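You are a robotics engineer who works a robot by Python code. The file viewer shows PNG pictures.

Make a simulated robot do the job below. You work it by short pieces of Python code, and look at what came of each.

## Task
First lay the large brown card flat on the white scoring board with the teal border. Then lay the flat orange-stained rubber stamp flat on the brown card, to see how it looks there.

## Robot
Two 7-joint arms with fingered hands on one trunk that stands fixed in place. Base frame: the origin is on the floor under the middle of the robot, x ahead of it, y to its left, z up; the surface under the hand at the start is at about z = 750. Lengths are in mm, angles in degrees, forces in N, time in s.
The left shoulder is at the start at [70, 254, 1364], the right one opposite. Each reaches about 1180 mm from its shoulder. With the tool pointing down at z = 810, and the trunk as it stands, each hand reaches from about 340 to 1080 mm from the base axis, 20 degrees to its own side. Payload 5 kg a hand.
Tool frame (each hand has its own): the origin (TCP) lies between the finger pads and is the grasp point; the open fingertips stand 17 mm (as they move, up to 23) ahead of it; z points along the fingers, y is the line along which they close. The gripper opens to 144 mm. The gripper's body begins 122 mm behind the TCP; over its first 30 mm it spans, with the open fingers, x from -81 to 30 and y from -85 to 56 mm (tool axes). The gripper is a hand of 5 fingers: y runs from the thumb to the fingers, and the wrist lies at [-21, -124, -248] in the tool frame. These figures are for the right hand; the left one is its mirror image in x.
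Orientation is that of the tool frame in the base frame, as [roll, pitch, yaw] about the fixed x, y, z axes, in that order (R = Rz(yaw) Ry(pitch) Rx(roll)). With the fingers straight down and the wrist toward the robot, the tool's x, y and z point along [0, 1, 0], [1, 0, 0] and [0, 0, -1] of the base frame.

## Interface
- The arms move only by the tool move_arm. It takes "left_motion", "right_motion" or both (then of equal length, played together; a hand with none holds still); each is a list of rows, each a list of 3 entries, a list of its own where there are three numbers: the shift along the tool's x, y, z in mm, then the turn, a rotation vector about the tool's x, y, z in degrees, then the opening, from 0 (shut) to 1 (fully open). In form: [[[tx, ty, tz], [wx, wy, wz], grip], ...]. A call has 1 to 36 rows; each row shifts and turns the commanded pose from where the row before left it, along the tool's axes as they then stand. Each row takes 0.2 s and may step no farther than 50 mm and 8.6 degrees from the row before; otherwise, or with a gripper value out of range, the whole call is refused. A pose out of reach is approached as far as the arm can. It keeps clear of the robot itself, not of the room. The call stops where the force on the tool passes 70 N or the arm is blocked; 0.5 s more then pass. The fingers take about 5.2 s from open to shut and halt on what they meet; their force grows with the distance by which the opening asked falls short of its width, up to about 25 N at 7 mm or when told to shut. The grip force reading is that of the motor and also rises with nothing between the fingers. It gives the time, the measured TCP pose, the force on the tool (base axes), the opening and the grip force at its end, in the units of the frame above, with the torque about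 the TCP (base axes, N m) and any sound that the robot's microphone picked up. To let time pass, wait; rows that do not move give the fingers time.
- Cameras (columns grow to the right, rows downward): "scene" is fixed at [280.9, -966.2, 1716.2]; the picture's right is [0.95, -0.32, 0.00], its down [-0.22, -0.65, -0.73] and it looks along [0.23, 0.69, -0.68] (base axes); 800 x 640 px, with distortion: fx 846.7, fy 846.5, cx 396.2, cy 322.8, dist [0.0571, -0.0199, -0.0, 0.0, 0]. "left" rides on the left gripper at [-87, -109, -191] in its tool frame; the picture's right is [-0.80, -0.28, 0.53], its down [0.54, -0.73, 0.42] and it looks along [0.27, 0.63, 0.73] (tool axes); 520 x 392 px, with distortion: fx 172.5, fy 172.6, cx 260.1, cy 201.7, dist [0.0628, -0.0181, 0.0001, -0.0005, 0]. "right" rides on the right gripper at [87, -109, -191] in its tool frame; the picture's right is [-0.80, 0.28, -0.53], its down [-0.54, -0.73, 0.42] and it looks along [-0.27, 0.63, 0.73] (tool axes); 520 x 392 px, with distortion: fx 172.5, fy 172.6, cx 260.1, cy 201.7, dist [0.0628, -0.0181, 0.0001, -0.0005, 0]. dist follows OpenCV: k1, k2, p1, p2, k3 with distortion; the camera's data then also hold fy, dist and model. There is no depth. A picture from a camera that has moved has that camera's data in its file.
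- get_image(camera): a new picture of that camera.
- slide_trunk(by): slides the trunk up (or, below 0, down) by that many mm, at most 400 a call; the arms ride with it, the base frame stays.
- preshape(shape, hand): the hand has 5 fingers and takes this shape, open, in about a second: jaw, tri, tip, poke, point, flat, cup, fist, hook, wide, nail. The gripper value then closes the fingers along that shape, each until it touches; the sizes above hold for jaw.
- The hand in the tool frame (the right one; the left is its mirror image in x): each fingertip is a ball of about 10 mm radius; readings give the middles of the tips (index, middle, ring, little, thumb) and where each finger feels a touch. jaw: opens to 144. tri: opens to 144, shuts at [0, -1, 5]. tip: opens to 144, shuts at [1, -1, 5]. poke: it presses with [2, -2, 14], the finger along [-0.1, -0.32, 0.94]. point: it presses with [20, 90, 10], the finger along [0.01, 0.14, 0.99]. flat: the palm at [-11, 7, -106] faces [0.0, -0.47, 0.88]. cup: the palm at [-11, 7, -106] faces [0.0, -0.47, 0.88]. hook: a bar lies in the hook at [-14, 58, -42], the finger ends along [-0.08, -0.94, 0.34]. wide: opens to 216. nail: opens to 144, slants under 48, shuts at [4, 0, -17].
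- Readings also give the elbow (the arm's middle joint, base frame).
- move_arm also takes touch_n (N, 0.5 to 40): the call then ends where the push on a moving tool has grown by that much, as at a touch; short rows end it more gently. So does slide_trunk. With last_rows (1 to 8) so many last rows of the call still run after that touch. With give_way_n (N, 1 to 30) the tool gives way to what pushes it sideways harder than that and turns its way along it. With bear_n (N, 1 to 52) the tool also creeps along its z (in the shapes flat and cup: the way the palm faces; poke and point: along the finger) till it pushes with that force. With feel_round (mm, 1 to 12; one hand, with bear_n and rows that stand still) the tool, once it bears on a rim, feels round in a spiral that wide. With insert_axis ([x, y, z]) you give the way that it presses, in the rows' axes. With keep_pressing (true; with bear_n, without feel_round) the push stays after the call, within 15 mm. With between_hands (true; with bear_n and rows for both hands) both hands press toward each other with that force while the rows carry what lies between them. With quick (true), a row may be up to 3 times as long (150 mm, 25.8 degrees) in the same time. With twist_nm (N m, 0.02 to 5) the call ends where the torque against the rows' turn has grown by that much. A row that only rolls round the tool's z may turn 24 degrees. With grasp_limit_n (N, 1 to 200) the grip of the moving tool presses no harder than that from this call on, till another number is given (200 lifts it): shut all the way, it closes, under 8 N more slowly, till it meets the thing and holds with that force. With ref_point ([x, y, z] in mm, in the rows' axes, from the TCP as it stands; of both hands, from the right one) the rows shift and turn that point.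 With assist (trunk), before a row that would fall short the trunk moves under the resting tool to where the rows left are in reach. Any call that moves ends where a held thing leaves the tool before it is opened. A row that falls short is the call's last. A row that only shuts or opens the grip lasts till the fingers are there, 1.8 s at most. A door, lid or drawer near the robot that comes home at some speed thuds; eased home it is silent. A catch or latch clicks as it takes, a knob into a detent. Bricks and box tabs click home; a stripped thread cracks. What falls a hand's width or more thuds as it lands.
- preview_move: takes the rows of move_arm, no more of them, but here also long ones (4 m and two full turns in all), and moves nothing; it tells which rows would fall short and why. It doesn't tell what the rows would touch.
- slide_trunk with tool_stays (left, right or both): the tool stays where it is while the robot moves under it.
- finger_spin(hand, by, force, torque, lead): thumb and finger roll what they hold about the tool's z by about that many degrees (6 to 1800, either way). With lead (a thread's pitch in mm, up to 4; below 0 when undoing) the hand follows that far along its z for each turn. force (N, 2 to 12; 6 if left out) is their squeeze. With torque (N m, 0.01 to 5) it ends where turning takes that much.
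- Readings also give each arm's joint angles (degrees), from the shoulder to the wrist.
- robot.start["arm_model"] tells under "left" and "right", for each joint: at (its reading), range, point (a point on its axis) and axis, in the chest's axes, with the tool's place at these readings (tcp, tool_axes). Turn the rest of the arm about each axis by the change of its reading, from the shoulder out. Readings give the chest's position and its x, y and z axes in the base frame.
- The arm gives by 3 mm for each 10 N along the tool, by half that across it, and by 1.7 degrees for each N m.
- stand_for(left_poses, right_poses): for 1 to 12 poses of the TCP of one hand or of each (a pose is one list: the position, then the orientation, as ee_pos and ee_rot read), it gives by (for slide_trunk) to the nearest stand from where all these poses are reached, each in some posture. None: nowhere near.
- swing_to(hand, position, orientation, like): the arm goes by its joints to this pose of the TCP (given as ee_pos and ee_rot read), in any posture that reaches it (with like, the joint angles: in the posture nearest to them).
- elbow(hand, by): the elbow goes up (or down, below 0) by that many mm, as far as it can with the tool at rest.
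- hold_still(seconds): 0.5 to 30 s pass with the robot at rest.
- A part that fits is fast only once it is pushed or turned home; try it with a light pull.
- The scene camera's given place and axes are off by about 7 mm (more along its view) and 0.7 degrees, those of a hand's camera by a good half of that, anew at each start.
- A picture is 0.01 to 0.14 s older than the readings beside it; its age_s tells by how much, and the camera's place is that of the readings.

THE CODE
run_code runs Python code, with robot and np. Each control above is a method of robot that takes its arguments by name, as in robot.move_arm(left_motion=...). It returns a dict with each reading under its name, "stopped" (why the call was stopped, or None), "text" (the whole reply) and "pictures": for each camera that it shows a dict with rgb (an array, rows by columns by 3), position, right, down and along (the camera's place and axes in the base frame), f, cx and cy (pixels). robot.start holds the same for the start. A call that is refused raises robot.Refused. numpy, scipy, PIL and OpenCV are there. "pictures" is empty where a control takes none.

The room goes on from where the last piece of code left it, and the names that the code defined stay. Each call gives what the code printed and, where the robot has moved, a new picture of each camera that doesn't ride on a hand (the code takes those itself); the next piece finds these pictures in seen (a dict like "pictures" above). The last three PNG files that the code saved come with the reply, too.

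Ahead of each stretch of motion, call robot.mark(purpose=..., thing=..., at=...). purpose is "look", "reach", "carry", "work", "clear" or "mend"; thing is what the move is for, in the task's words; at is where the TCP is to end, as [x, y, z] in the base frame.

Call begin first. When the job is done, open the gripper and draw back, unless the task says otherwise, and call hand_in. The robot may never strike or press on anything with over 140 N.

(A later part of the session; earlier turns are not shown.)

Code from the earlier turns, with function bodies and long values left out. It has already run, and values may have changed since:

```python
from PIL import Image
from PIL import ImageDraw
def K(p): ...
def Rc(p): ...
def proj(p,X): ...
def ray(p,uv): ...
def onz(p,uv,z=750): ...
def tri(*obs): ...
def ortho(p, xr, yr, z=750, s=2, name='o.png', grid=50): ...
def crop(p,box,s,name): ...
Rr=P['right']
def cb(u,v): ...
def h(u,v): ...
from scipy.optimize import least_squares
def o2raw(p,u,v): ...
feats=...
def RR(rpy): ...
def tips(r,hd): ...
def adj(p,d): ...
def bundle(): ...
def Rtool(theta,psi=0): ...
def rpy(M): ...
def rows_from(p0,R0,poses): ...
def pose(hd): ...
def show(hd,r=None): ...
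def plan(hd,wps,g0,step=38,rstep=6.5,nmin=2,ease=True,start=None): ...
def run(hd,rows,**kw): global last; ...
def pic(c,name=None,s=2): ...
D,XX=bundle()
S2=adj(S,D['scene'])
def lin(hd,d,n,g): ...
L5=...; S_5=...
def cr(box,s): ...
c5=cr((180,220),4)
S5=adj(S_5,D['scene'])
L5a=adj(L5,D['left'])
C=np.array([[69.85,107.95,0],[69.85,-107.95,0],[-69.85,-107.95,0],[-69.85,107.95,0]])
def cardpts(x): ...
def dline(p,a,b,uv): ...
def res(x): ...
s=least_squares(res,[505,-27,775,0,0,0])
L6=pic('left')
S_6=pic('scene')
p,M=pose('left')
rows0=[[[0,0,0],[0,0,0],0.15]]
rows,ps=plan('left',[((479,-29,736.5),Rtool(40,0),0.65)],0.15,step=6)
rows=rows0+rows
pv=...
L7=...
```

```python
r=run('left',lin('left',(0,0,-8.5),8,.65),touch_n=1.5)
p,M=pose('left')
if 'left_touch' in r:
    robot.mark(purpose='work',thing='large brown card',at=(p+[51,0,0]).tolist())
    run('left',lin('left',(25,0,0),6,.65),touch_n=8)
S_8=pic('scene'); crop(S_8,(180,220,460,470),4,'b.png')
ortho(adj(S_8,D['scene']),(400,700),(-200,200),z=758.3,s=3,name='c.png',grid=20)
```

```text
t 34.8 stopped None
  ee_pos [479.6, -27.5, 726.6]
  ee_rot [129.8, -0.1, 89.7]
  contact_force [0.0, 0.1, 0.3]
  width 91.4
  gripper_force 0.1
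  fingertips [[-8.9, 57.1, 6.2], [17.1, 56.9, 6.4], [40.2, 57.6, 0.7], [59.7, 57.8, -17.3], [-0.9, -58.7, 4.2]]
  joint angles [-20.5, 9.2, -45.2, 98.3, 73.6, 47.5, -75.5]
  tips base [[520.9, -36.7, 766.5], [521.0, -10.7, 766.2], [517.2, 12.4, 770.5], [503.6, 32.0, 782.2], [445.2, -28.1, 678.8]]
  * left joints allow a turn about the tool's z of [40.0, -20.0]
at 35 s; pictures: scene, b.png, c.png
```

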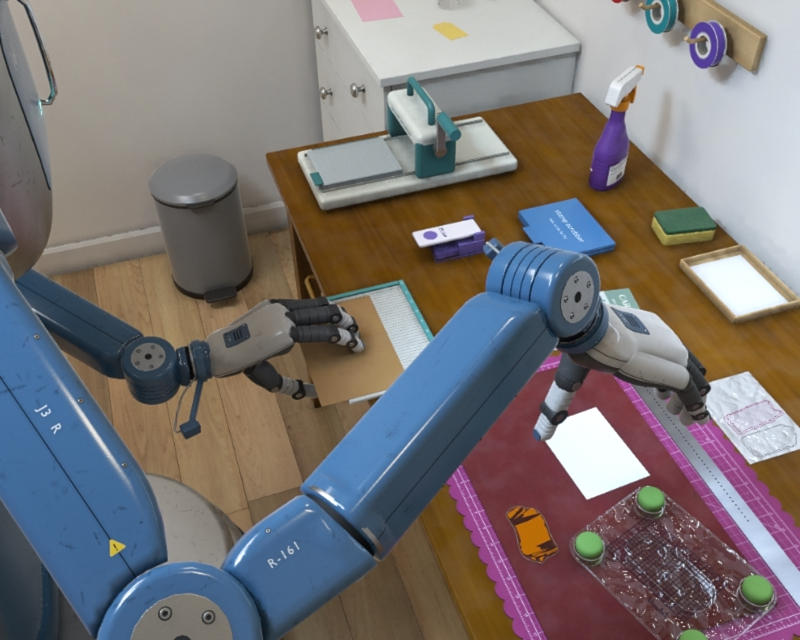

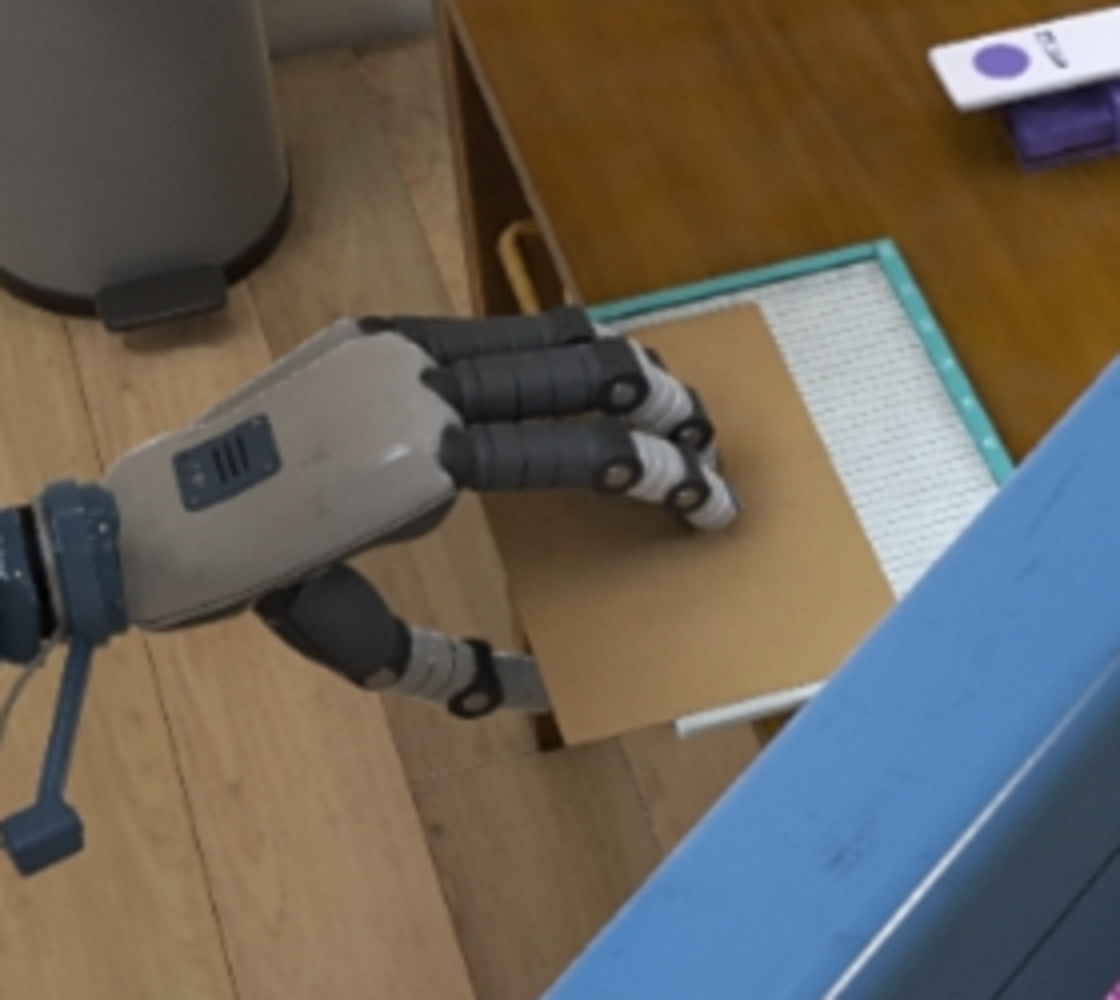

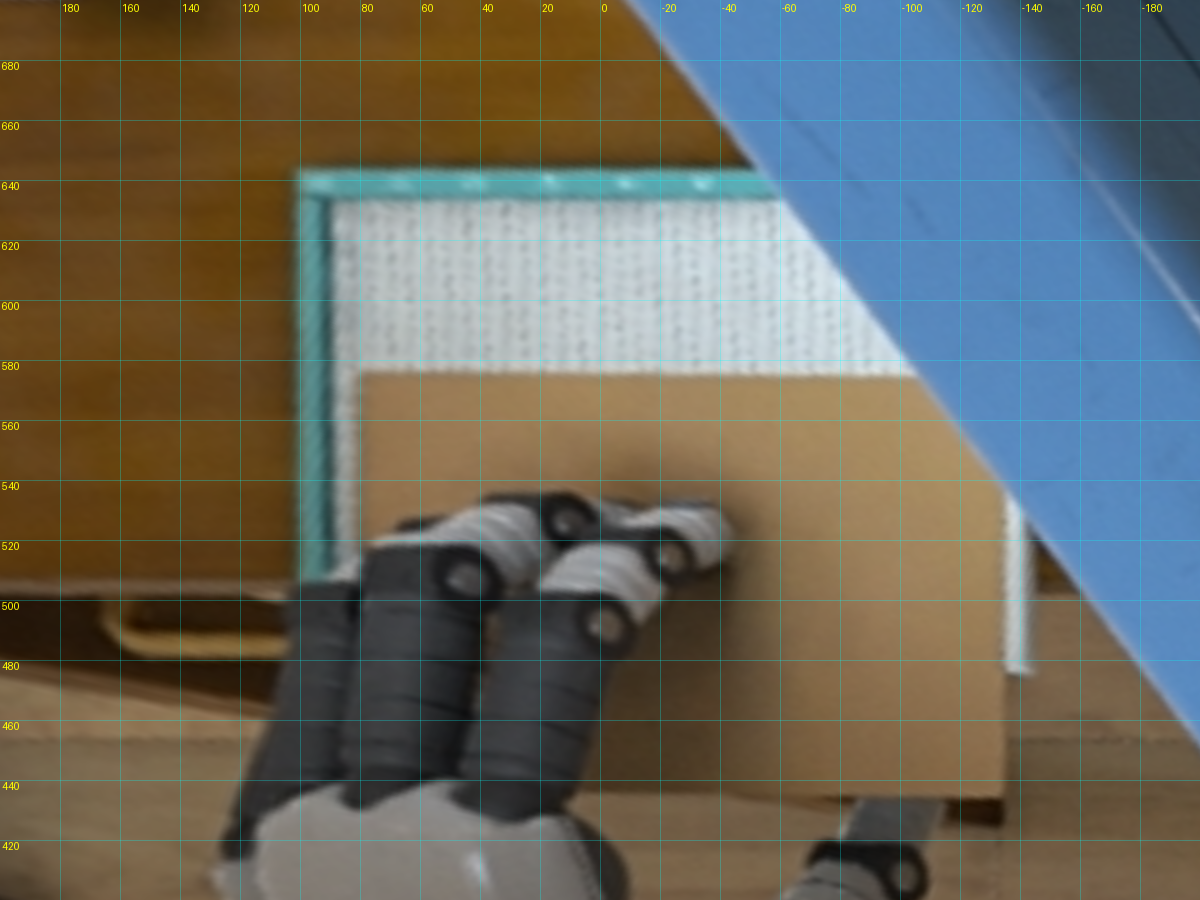

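```python
r=run('left',lin('left',(0,0,-3.2),4,.65),touch_n=1.8)
p,M=pose('left')
if 'left_touch' in r:
    robot.mark(purpose='work',thing='large brown card',at=(p+[51,0,0]).tolist())
    run('left',lin('left',(25,0,0),6,.65),touch_n=8)
S_8=pic('scene'); crop(S_8,(180,220,460,470),4,'b.png')
ortho(adj(S_8,D['scene']),(400,700),(-200,200),z=758.3,s=3,name='c.png',grid=20)
```

```text
t 36.3 stopped stopped in row 4 (left hand): the force on the tool changed by as much as was asked; the commanded pose now lies on the row's line, as far along as the tool got
  ee_pos [478.8, -28.2, 726.0]
  ee_rot [129.8, -0.1, 89.7]
  contact_force [0.4, 0.2, 1.6]
  width 92.8
  gripper_force 0.1
  fingertips [[-8.7, 57.1, 5.3], [14.2, 56.8, 5.5], [40.2, 57.6, 0.7], [59.7, 57.8, -17.3], [-0.9, -58.7, 4.2]]
  joint angles [-20.5, 9.1, -45.3, 98.1, 73.4, 47.6, -75.3]
  tips base [[519.4, -37.2, 766.5], [519.5, -14.3, 766.1], [516.4, 11.7, 769.9], [502.8, 31.3, 781.6], [444.4, -28.8, 678.2]]
  * left_touch [[-8.5, 50.0, 10.9], [15.6, 50.8, 11.3], None, None, None]
  * left joints allow a turn about the tool's z of [40.0, -20.0]
  * stopped in row 4 (left hand) the force on the tool changed by as much as was asked; the commanded pose now lies on the row's line, as far along as the tool got
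t 38.0 stopped None
  ee_pos [505.6, -29.3, 726.0]
  ee_rot [129.7, -0.1, 89.7]
  contact_force [0.1, -0.3, 2.8]
  width 91.9
  gripper_force 0.1
  fingertips [[-8.1, 56.3, 5.2], [15.7, 57.0, 4.1], [40.2, 57.6, 0.7], [59.7, 57.8, -17.3], [-0.9, -58.7, 4.2]]
  joint angles [-18.6, 8.1, -44.0, 96.9, 74.4, 46.0, -75.8]
  tips base [[545.5, -37.7, 766.0], [545.2, -13.9, 767.3], [543.1, 10.6, 769.9], [529.5, 30.2, 781.6], [471.3, -29.9, 678.2]]
  * left_touch [[-8.6, 50.6, 11.1], [16.0, 49.8, 12.0], None, None, None]
  * left joints allow a turn about the tool's z of [40.0, -30.0]
at 38 s; pictures: scene, b.png, c.png
```

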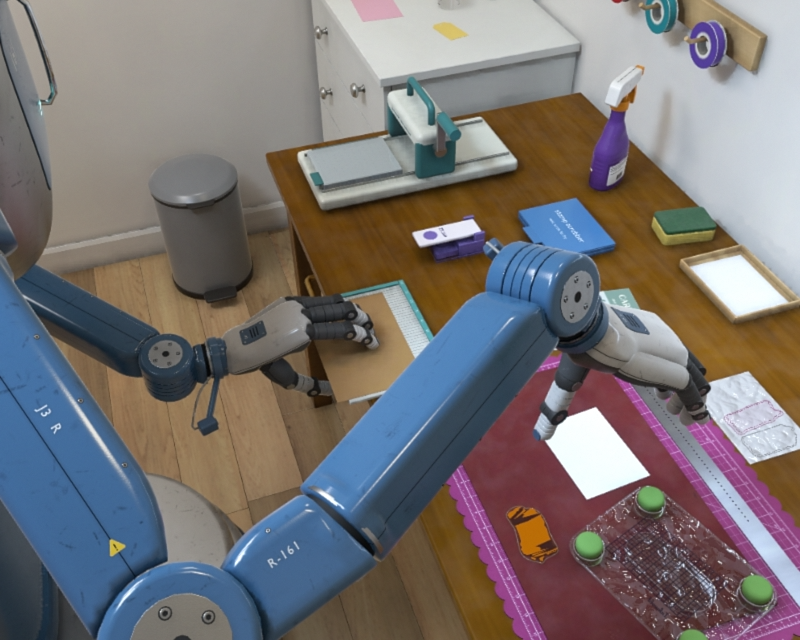

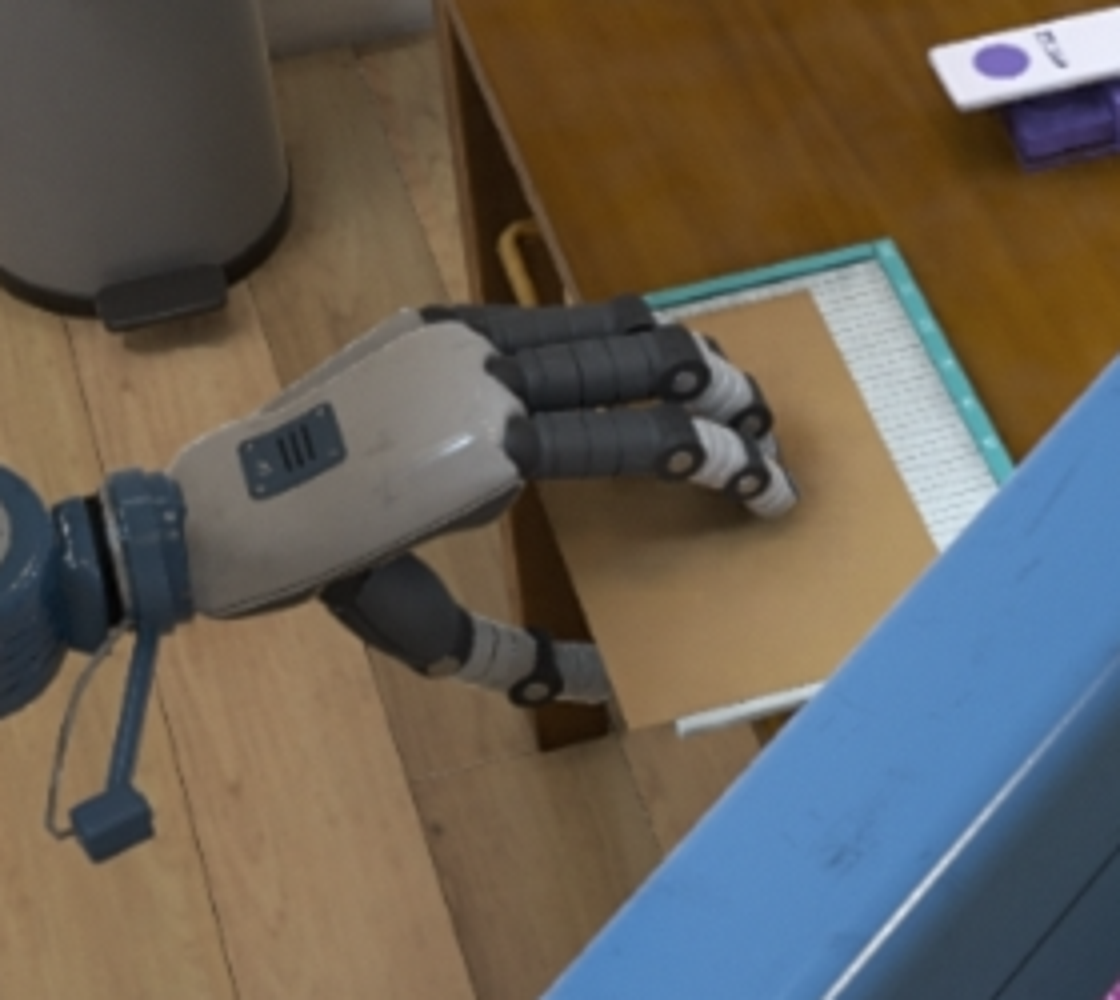

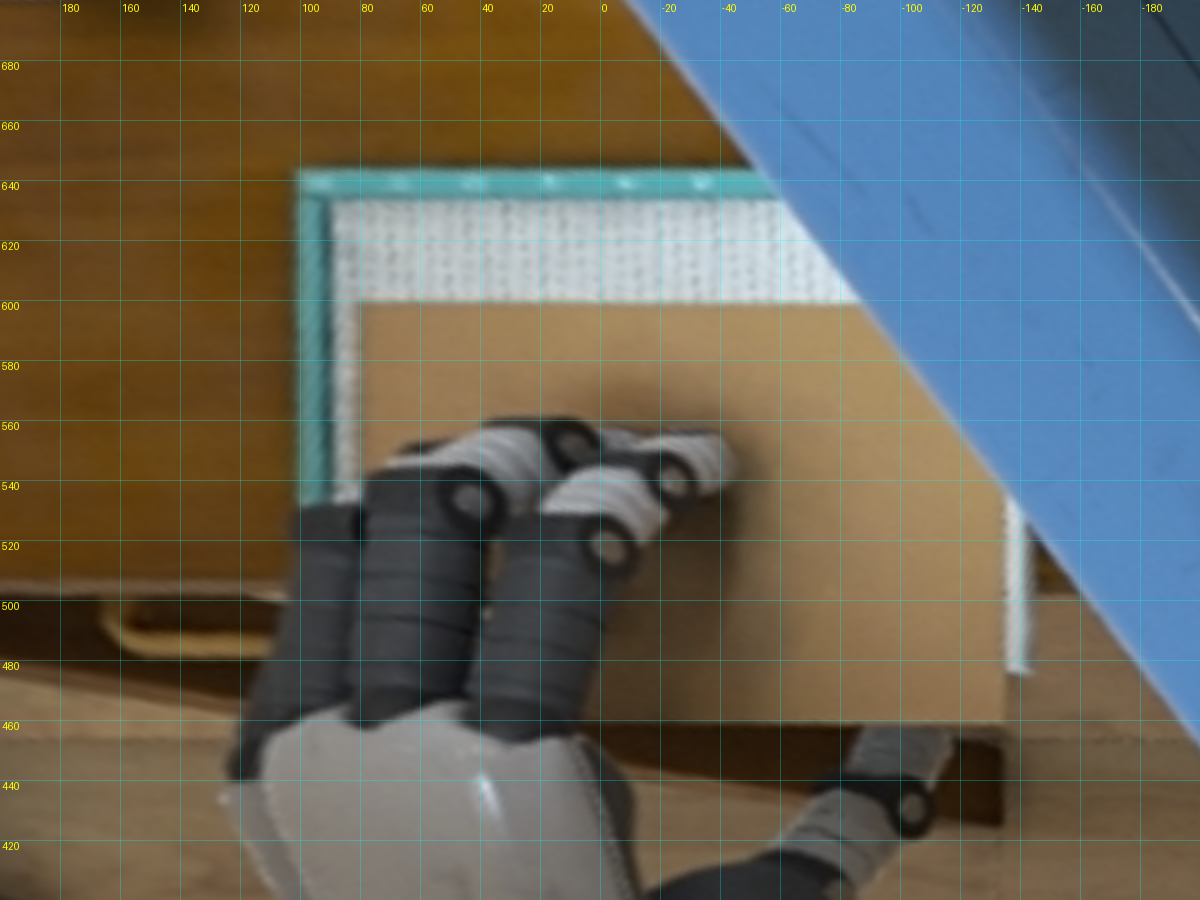

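```python
p,M=pose('left')
robot.mark(purpose='work',thing='large brown card',at=(p+[27,1.5,0]).tolist())
run('left',lin('left',(27,1.5,0),6,.65),touch_n=8)
S_9=pic('scene'); crop(S_9,(180,220,460,470),4,'b.png')
ortho(adj(S_9,D['scene']),(400,700),(-200,200),z=758.3,s=3,name='c.png',grid=20)
# stamp measurement
a=ortho(adj(S_9,D['scene']),(570,720),(-520,-370),z=757,s=5,name='t.png',grid=10)
b=ortho(adj(Rr,D['right']),(570,720),(-520,-370),z=757,s=5,name='t.png',grid=10)
im=Image.new('RGB',(1500,750)); im.paste(a,(0,0)); im.paste(b,(750,0)); im.save('t.png')
```

```text
t 39.8 stopped None
  ee_pos [532.6, -26.0, 726.3]
  ee_rot [129.7, -0.1, 89.7]
  contact_force [0.4, 0.4, 0.7]
  width 93.5
  gripper_force 0.1
  fingertips [[-7.5, 56.8, 6.4], [15.7, 57.0, 4.1], [40.2, 57.6, 0.7], [59.7, 57.8, -17.3], [-0.9, -58.7, 4.2]]
  joint angles [-16.6, 7.2, -42.5, 95.8, 75.9, 44.0, -76.5]
  tips base [[573.8, -33.8, 765.9], [572.2, -10.6, 767.6], [570.1, 13.9, 770.2], [556.5, 33.5, 781.9], [498.3, -26.6, 678.5]]
  * left_touch [[-8.4, 50.5, 11.9], [15.5, 50.2, 10.8], None, None, None]
  * left joints allow a turn about the tool's z of [40.0, -30.0]
at 40 s; pictures: scene, b.png, c.png, t.png
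```

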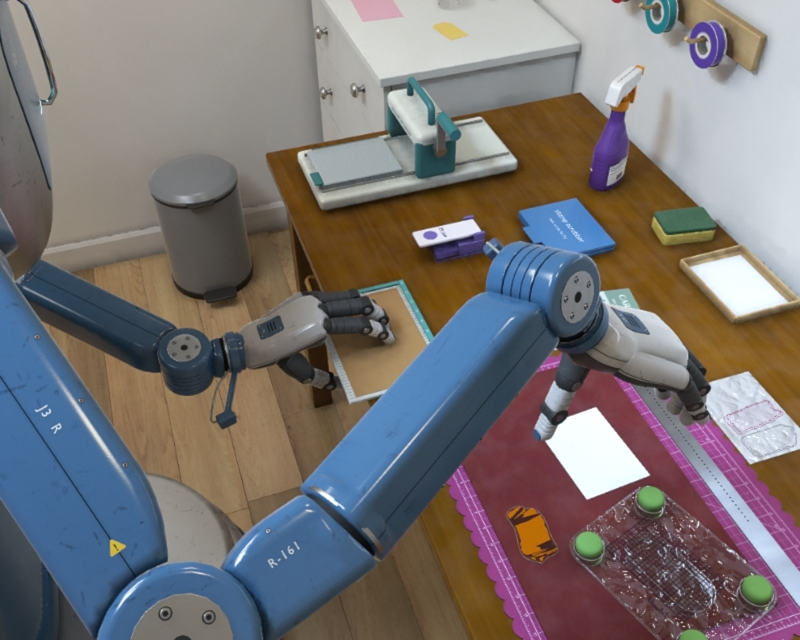

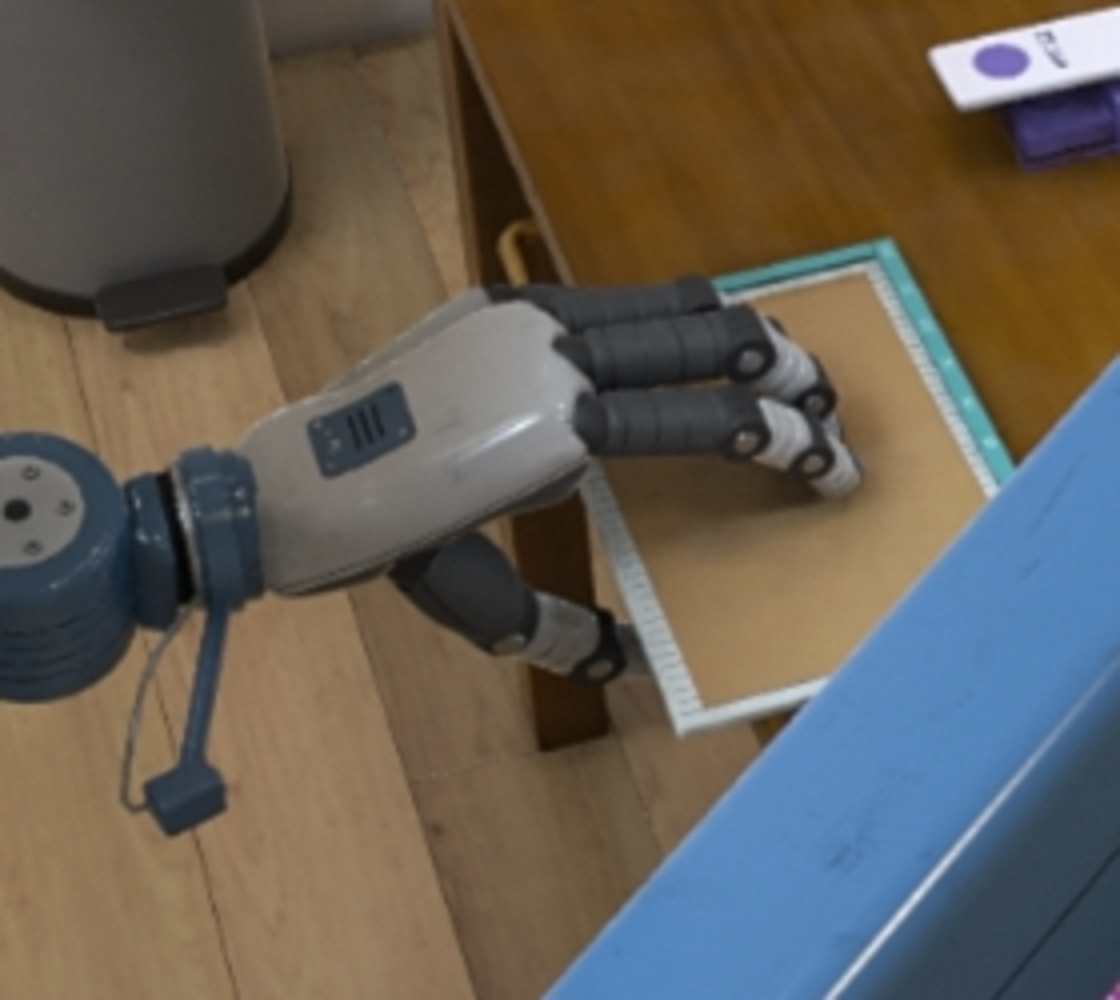

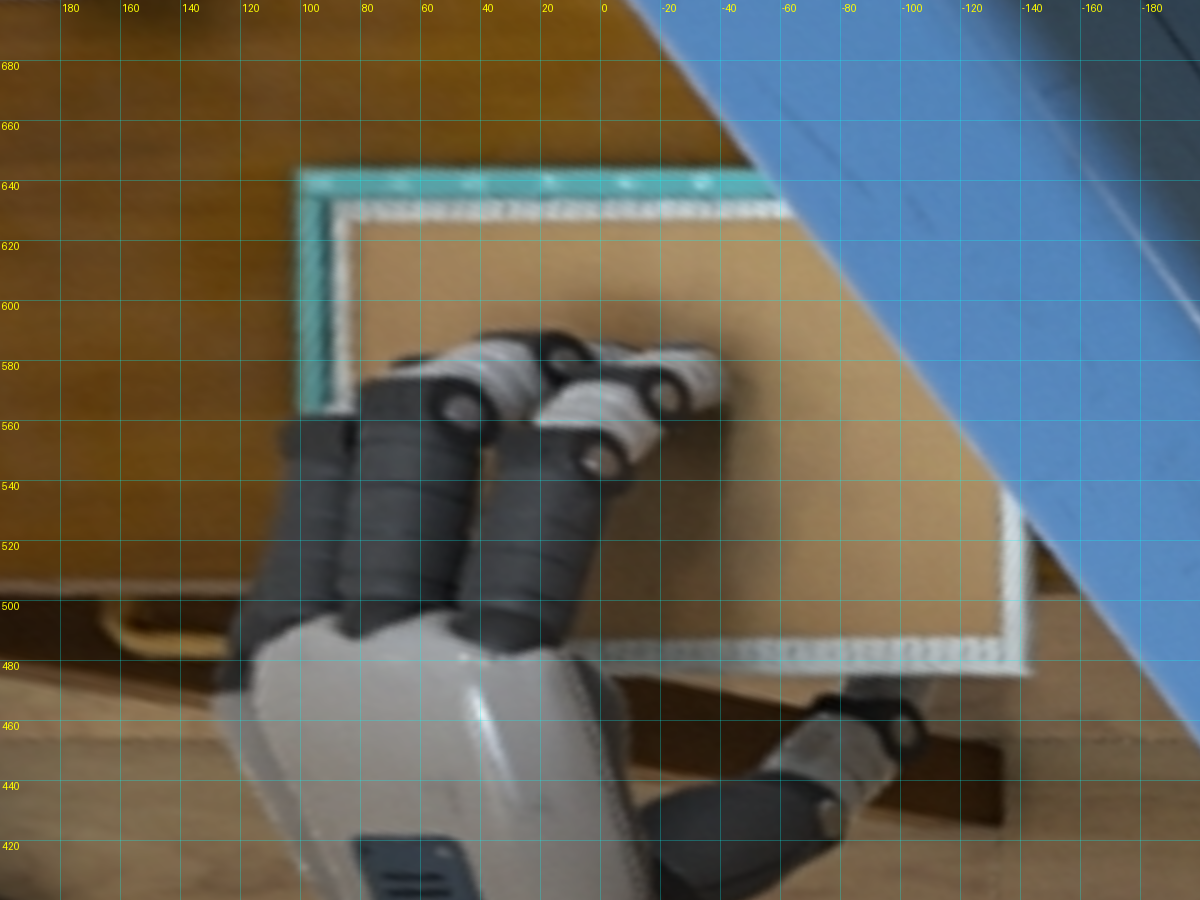

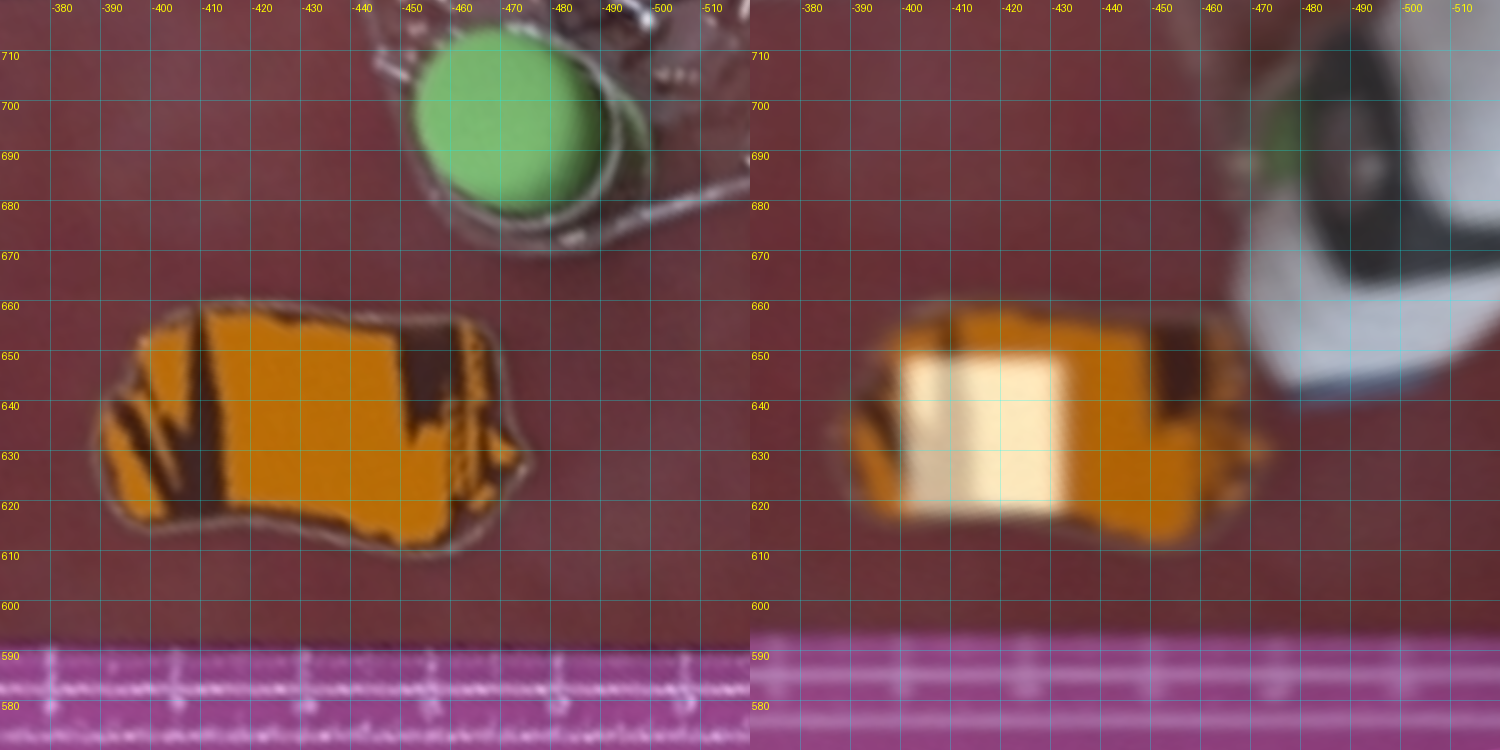

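```python
p,M=pose('left')
robot.mark(purpose='clear',thing='large brown card',at=[470,240,850])
rows,ps=plan('left',[(p+[-1,0,14],M,.65),((475,-5,765),M,.65),((470,240,850),Rtool(45),.65)],.65,step=26)
print([np.round(q+m@[0,-58.7,4]).tolist() for q,m,g in ps])
pv=robot.preview_move(left_motion=rows)['text']; print(len(rows),pv)
assert pv.startswith('every row')
run('left',rows)
robot.mark(purpose='reach',thing='flat orange-stained rubber stamp',at=[636,-433,760])
last=robot.preshape(shape='nail',hand='right'); show('right')
rows,ps=plan('right',[((636,-433,815),Rtool(90,-5),58/144)],1,step=9)
print(len(rows))
run('right',rows)
R1=pic('right','a.png'); S_10=pic('scene'); crop(S_10,(400,340,680,600),4,'b.png'); rr1=last
```

```text
[[497.0, -26.0, 691.0], [486.0, -24.0, 701.0], [456.0, -15.0, 710.0], [440.0, -4.0, 718.0], [439.0, 9.0, 727.0], [438.0, 24.0, 736.0], [436.0, 41.0, 745.0], [435.0, 61.0, 754.0], [434.0, 83.0, 763.0], [434.0, 108.0, 772.0], [433.0, 135.0, 780.0], [432.0, 165.0, 788.0], [432.0, 197.0, 796.0], [432.0, 224.0, 802.0], [431.0, 240.0, 806.0]]
15 every row is in reach
left fingertips at the last pose, as now bent (base frame): [[513.0, 232.0, 885.0], [513.0, 256.0, 885.0], [510.0, 280.0, 890.0], [497.0, 300.0, 901.0], [430.0, 239.0, 805.0]]
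t 43.4 stopped None
  ee_pos [469.9, 239.2, 849.4]
  ee_rot [135.6, 0.3, 90.3]
  contact_force [1.2, 0.0, 0.5]
  width 93.8
  gripper_force 0.1
  fingertips [[-7.5, 56.8, 6.4], [15.7, 57.0, 4.1], [40.2, 57.6, 0.7], [59.7, 57.8, -17.3], [-0.9, -58.7, 4.2]]
  joint angles [-37.3, 33.6, -20.5, 130.1, 105.9, 35.7, -88.9]
  tips base [[515.0, 232.1, 884.6], [513.4, 255.3, 886.3], [511.3, 279.8, 889.0], [498.8, 299.3, 901.9], [430.9, 237.9, 805.3]]
  * left joints allow a turn about the tool's z of [80.0, -70.0]
t 44.3 stopped None
  ee_pos [726.3, -406.7, 935.1]
  ee_rot [-179.9, -0.1, 89.9]
  contact_force [0.6, -0.2, -0.1]
  width 136.3
  gripper_force 0.1
  fingertips [[-0.3, 80.6, 3.9], [-12.0, -5.2, -60.0], [-35.8, -11.1, -72.2], [-51.3, -13.9, -79.3], [-0.3, -83.0, 3.1]]
  joint angles [23.6, 52.5, -24.9, 108.2, -140.5, 71.1, -148.6]
  tips base [[806.9, -407.1, 931.1], [721.2, -418.8, 995.1], [715.3, -442.6, 1007.3], [712.4, -458.1, 1014.3], [643.3, -406.8, 932.1]]
19
t 49.2 stopped None
  ee_pos [636.0, -433.3, 815.5]
  ee_rot [-179.9, -0.3, 85.0]
  contact_force [-0.3, 0.3, 0.3]
  width 58.2
  gripper_force 0.1
  fingertips [[-0.1, 37.3, -7.4], [-11.4, -5.0, -67.5], [-36.2, -10.4, -78.0], [-52.0, -12.4, -87.7], [-0.2, -39.9, -7.9]]
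  joint angles [3.7, 56.1, -21.6, 111.8, -151.0, 59.2, -138.3]
  tips base [[673.2, -436.7, 822.8], [630.1, -444.6, 882.9], [622.6, -468.9, 893.3], [619.2, -484.5, 902.9], [596.2, -430.1, 823.5]]
  * right joints allow a turn about the tool's z of [320.0, -30.0]
at 49 s; pictures: scene, a.png, b.png
```

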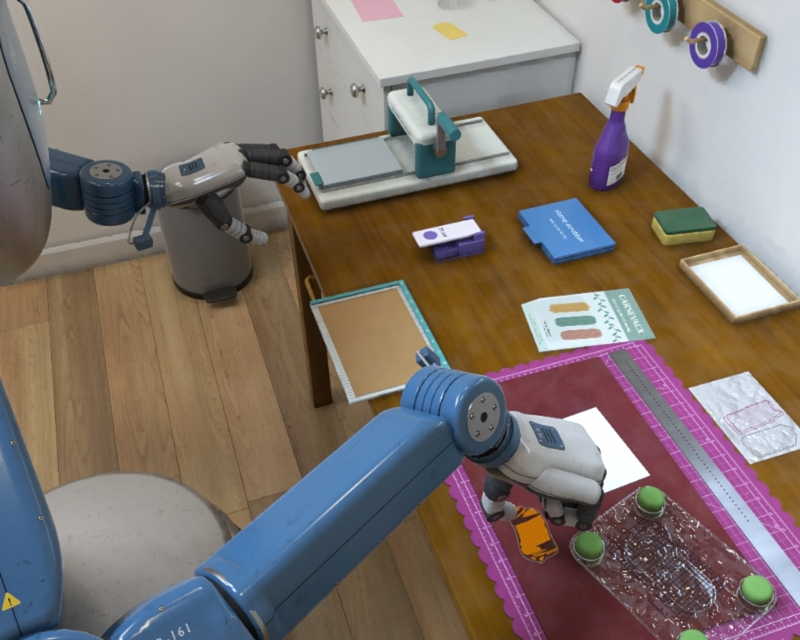

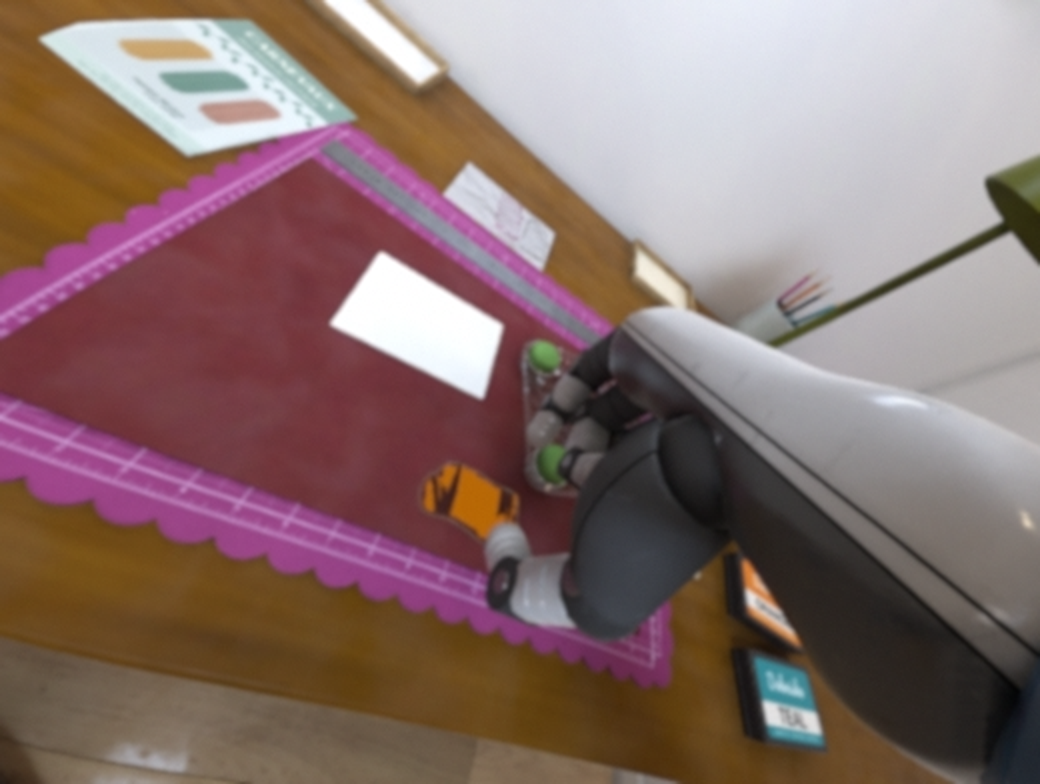

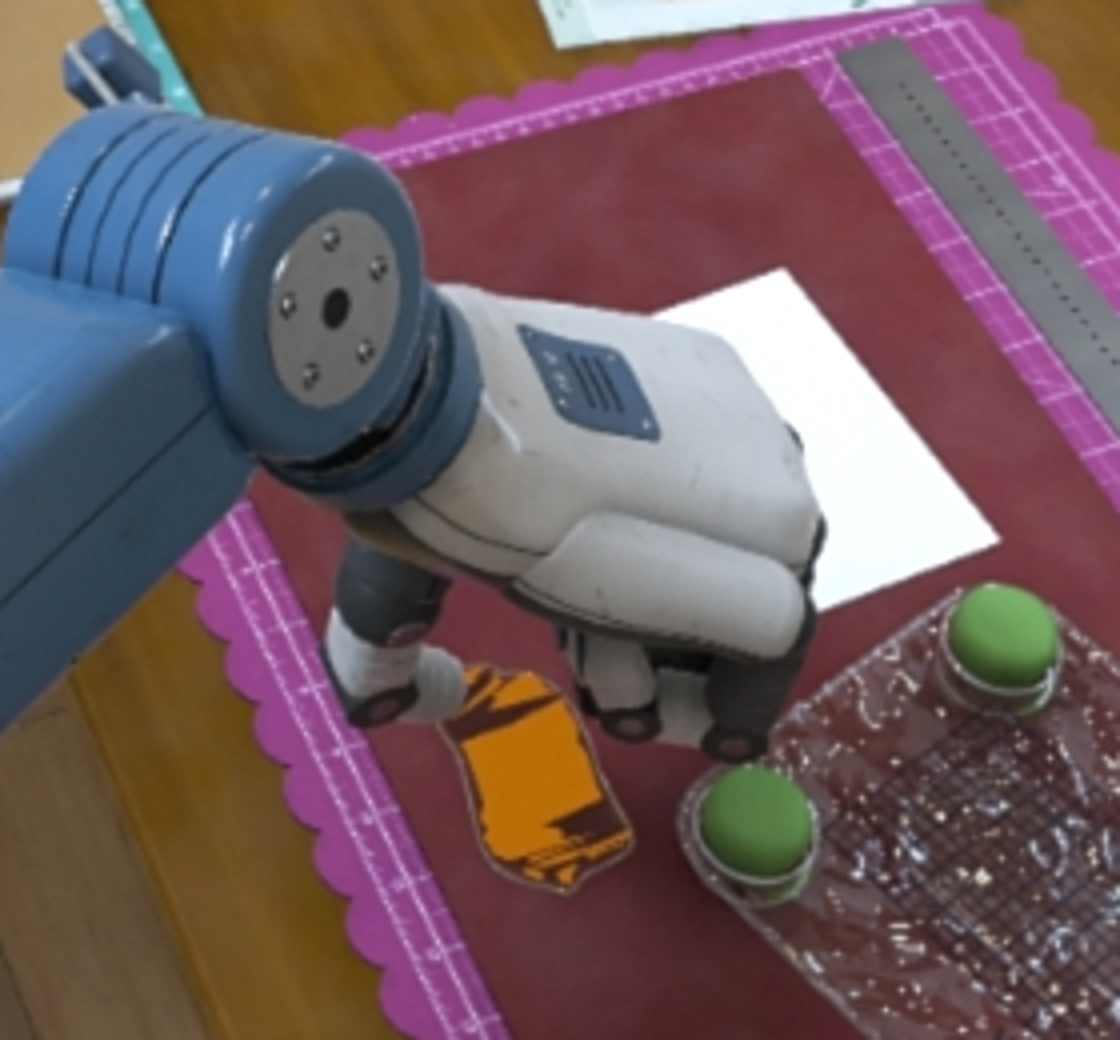

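```python
feats[8][2].append(('right',R1,h(382,251))); feats[9][2].append(('right',R1,h(504,323))); feats[10][2].append(('right',R1,h(484,398)))
feats.append((755,3,[('right',Rr,h(290,472)),('right',R1,h(330,322))]))
D,XX=bundle(); print({c:np.round(D[c],2).tolist() for c in D}); print(XX[[8,9,10,-1]])
def side(pics,xr,yr,z,s=5,name='t.png',grid=10):
    ims=[ortho(p,xr,yr,z=z,s=s,name=name,grid=grid) for p in pics]
    im=Image.new('RGB',(sum(i.width for i in ims),ims[0].height)); x=0
    for i in ims: im.paste(i,(x,0)); x+=i.width
    im.save(name)
R1a=adj(R1,D['right'])
side([adj(S_9,D['scene']),R1a],(570,720),(-520,-370),757)
box=(190,180,330,330);crop(R1,box,7,'a.png'); im=Image.open('a.png'); d=ImageDraw.Draw(im)
for X in tips(rr1,'right')[[0,4]]:
    for pp,col in [(R1a,'cyan'),(R1,'yellow')]:
        u,v=(proj(pp,X[None])[0]+.5-box[:2])*7; rad=10*172.5/np.linalg.norm(X-pp['position'])*7; d.ellipse([u-rad,v-rad,u+rad,v+rad],outline=col)
im.save('a.png')
crop(L7,(380,10,520,150),7,'b.png')
```

```text
cost 15.767248781559507 max 1.6679716268678817
{'scene': [-1.93, 1.59, 9.82, 0.35, 0.13, -0.76], 'left': [-0.98, -1.28, -2.3, -0.26, -0.37, -0.02], 'right': [0.05, -0.54, 5.68, -0.11, 0.01, 0.05]}
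[[ 818.1 -267.6  755.3]
 [ 827.4 -401.1  755.4]
 [ 727.1 -408.7  755.1]
 [ 718.4 -274.5  754.9]]
at 49 s; pictures: t.png, a.png, b.png
```

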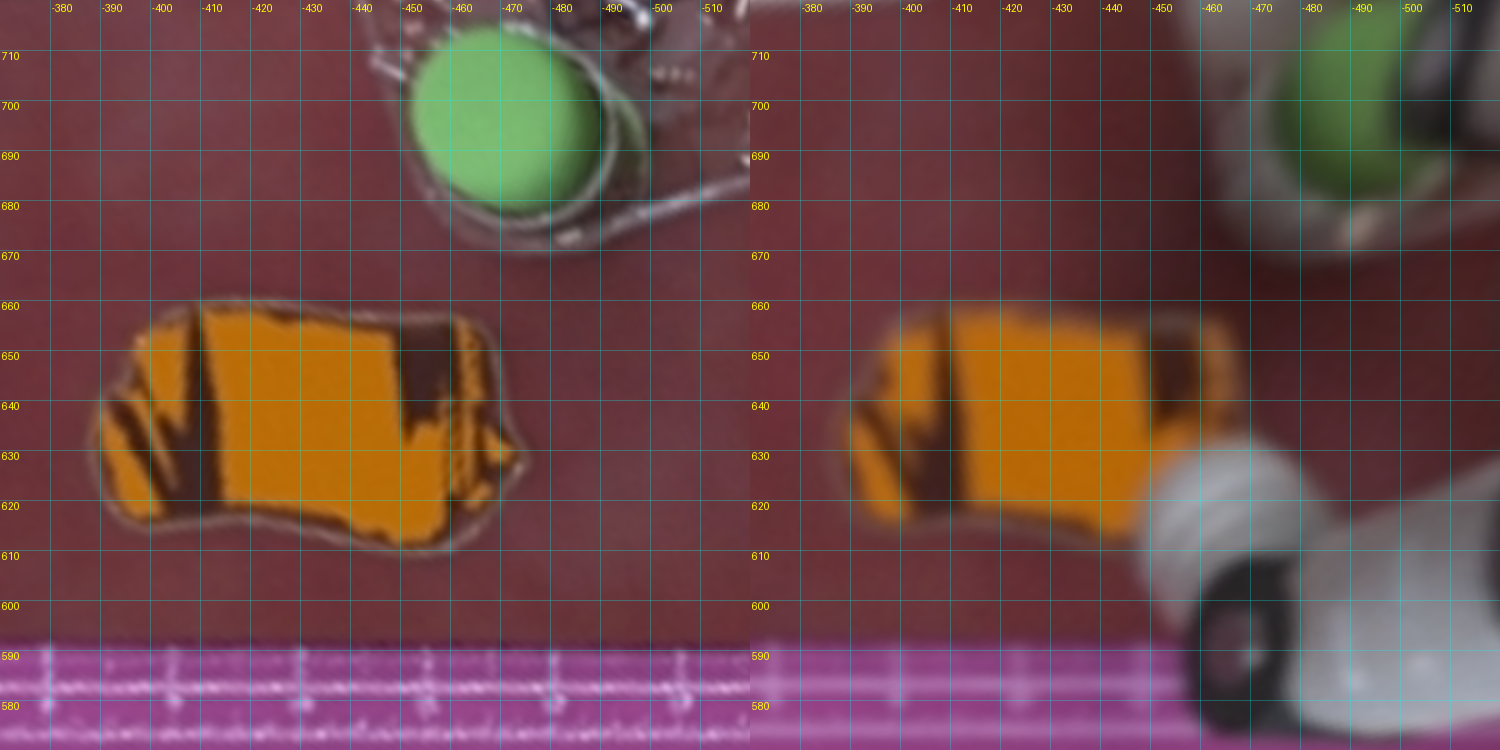

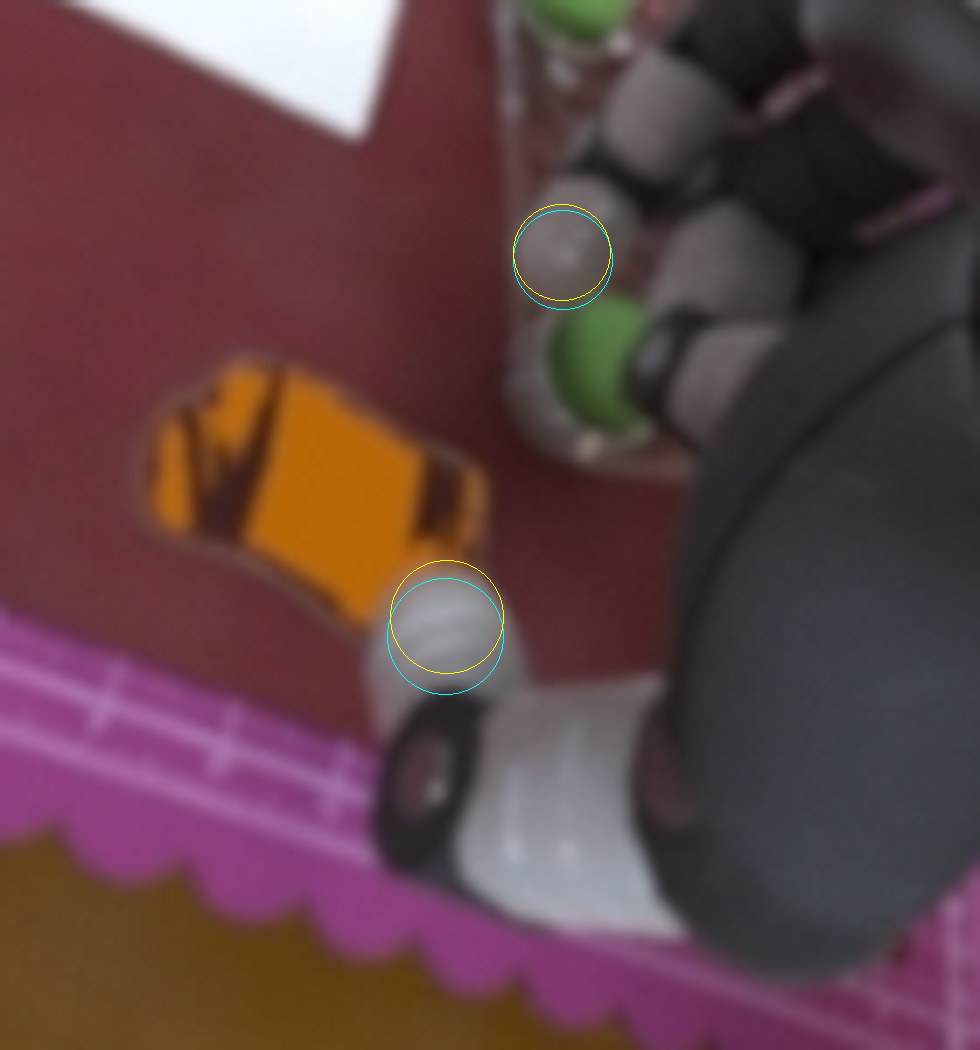

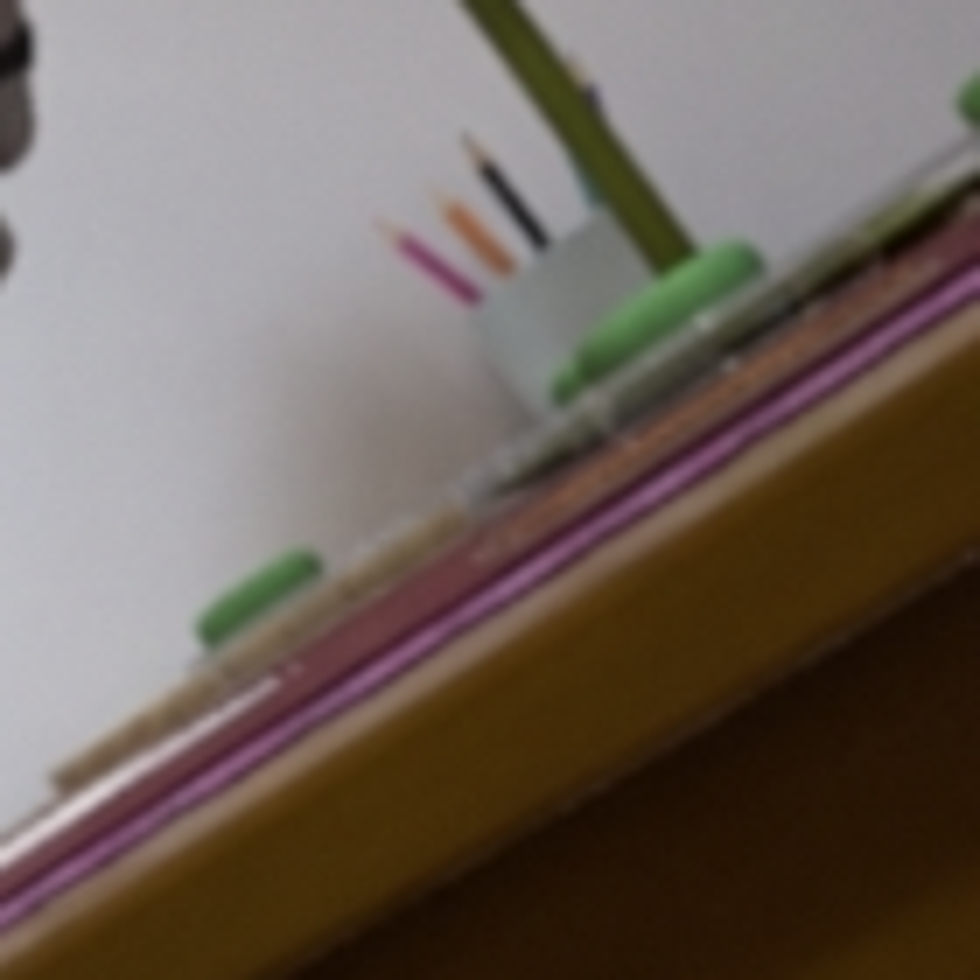

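```python
g=58/144
robot.mark(purpose='reach',thing='flat orange-stained rubber stamp',at=[636.6,-431.5,757])
rows,ps=plan('right',[((636.6,-431.5,765),Rtool(90,-5),g)],g,step=16)
run('right',rows); rr2=last
R2=pic('right'); crop(R2,(190,180,330,330),7,'a.png'); S_11=pic('scene'); crop(S_11,(460,450,620,600),6,'b.png')
side([adj(S_11,D['scene']),adj(R2,D['right'])],(570,720),(-520,-370),757)
```

```text
t 50.6 stopped None
  ee_pos [637.0, -431.7, 764.4]
  ee_rot [179.9, 0.4, 85.2]
  contact_force [0.2, -0.6, -0.1]
  width 58.2
  gripper_force 0.1
  fingertips [[-0.1, 37.3, -7.4], [-11.4, -5.0, -67.5], [-36.2, -10.4, -78.0], [-52.0, -12.4, -87.7], [-0.2, -39.9, -7.9]]
  joint angles [3.3, 53.1, -24.3, 107.2, -155.2, 55.2, -138.4]
  tips base [[674.2, -434.9, 771.9], [631.0, -442.2, 832.0], [623.5, -466.3, 842.6], [620.2, -481.9, 852.4], [597.2, -428.5, 772.2]]
  * right joints allow a turn about the tool's z of [10.0, -30.0]
at 51 s; pictures: scene, a.png, b.png, t.png
```

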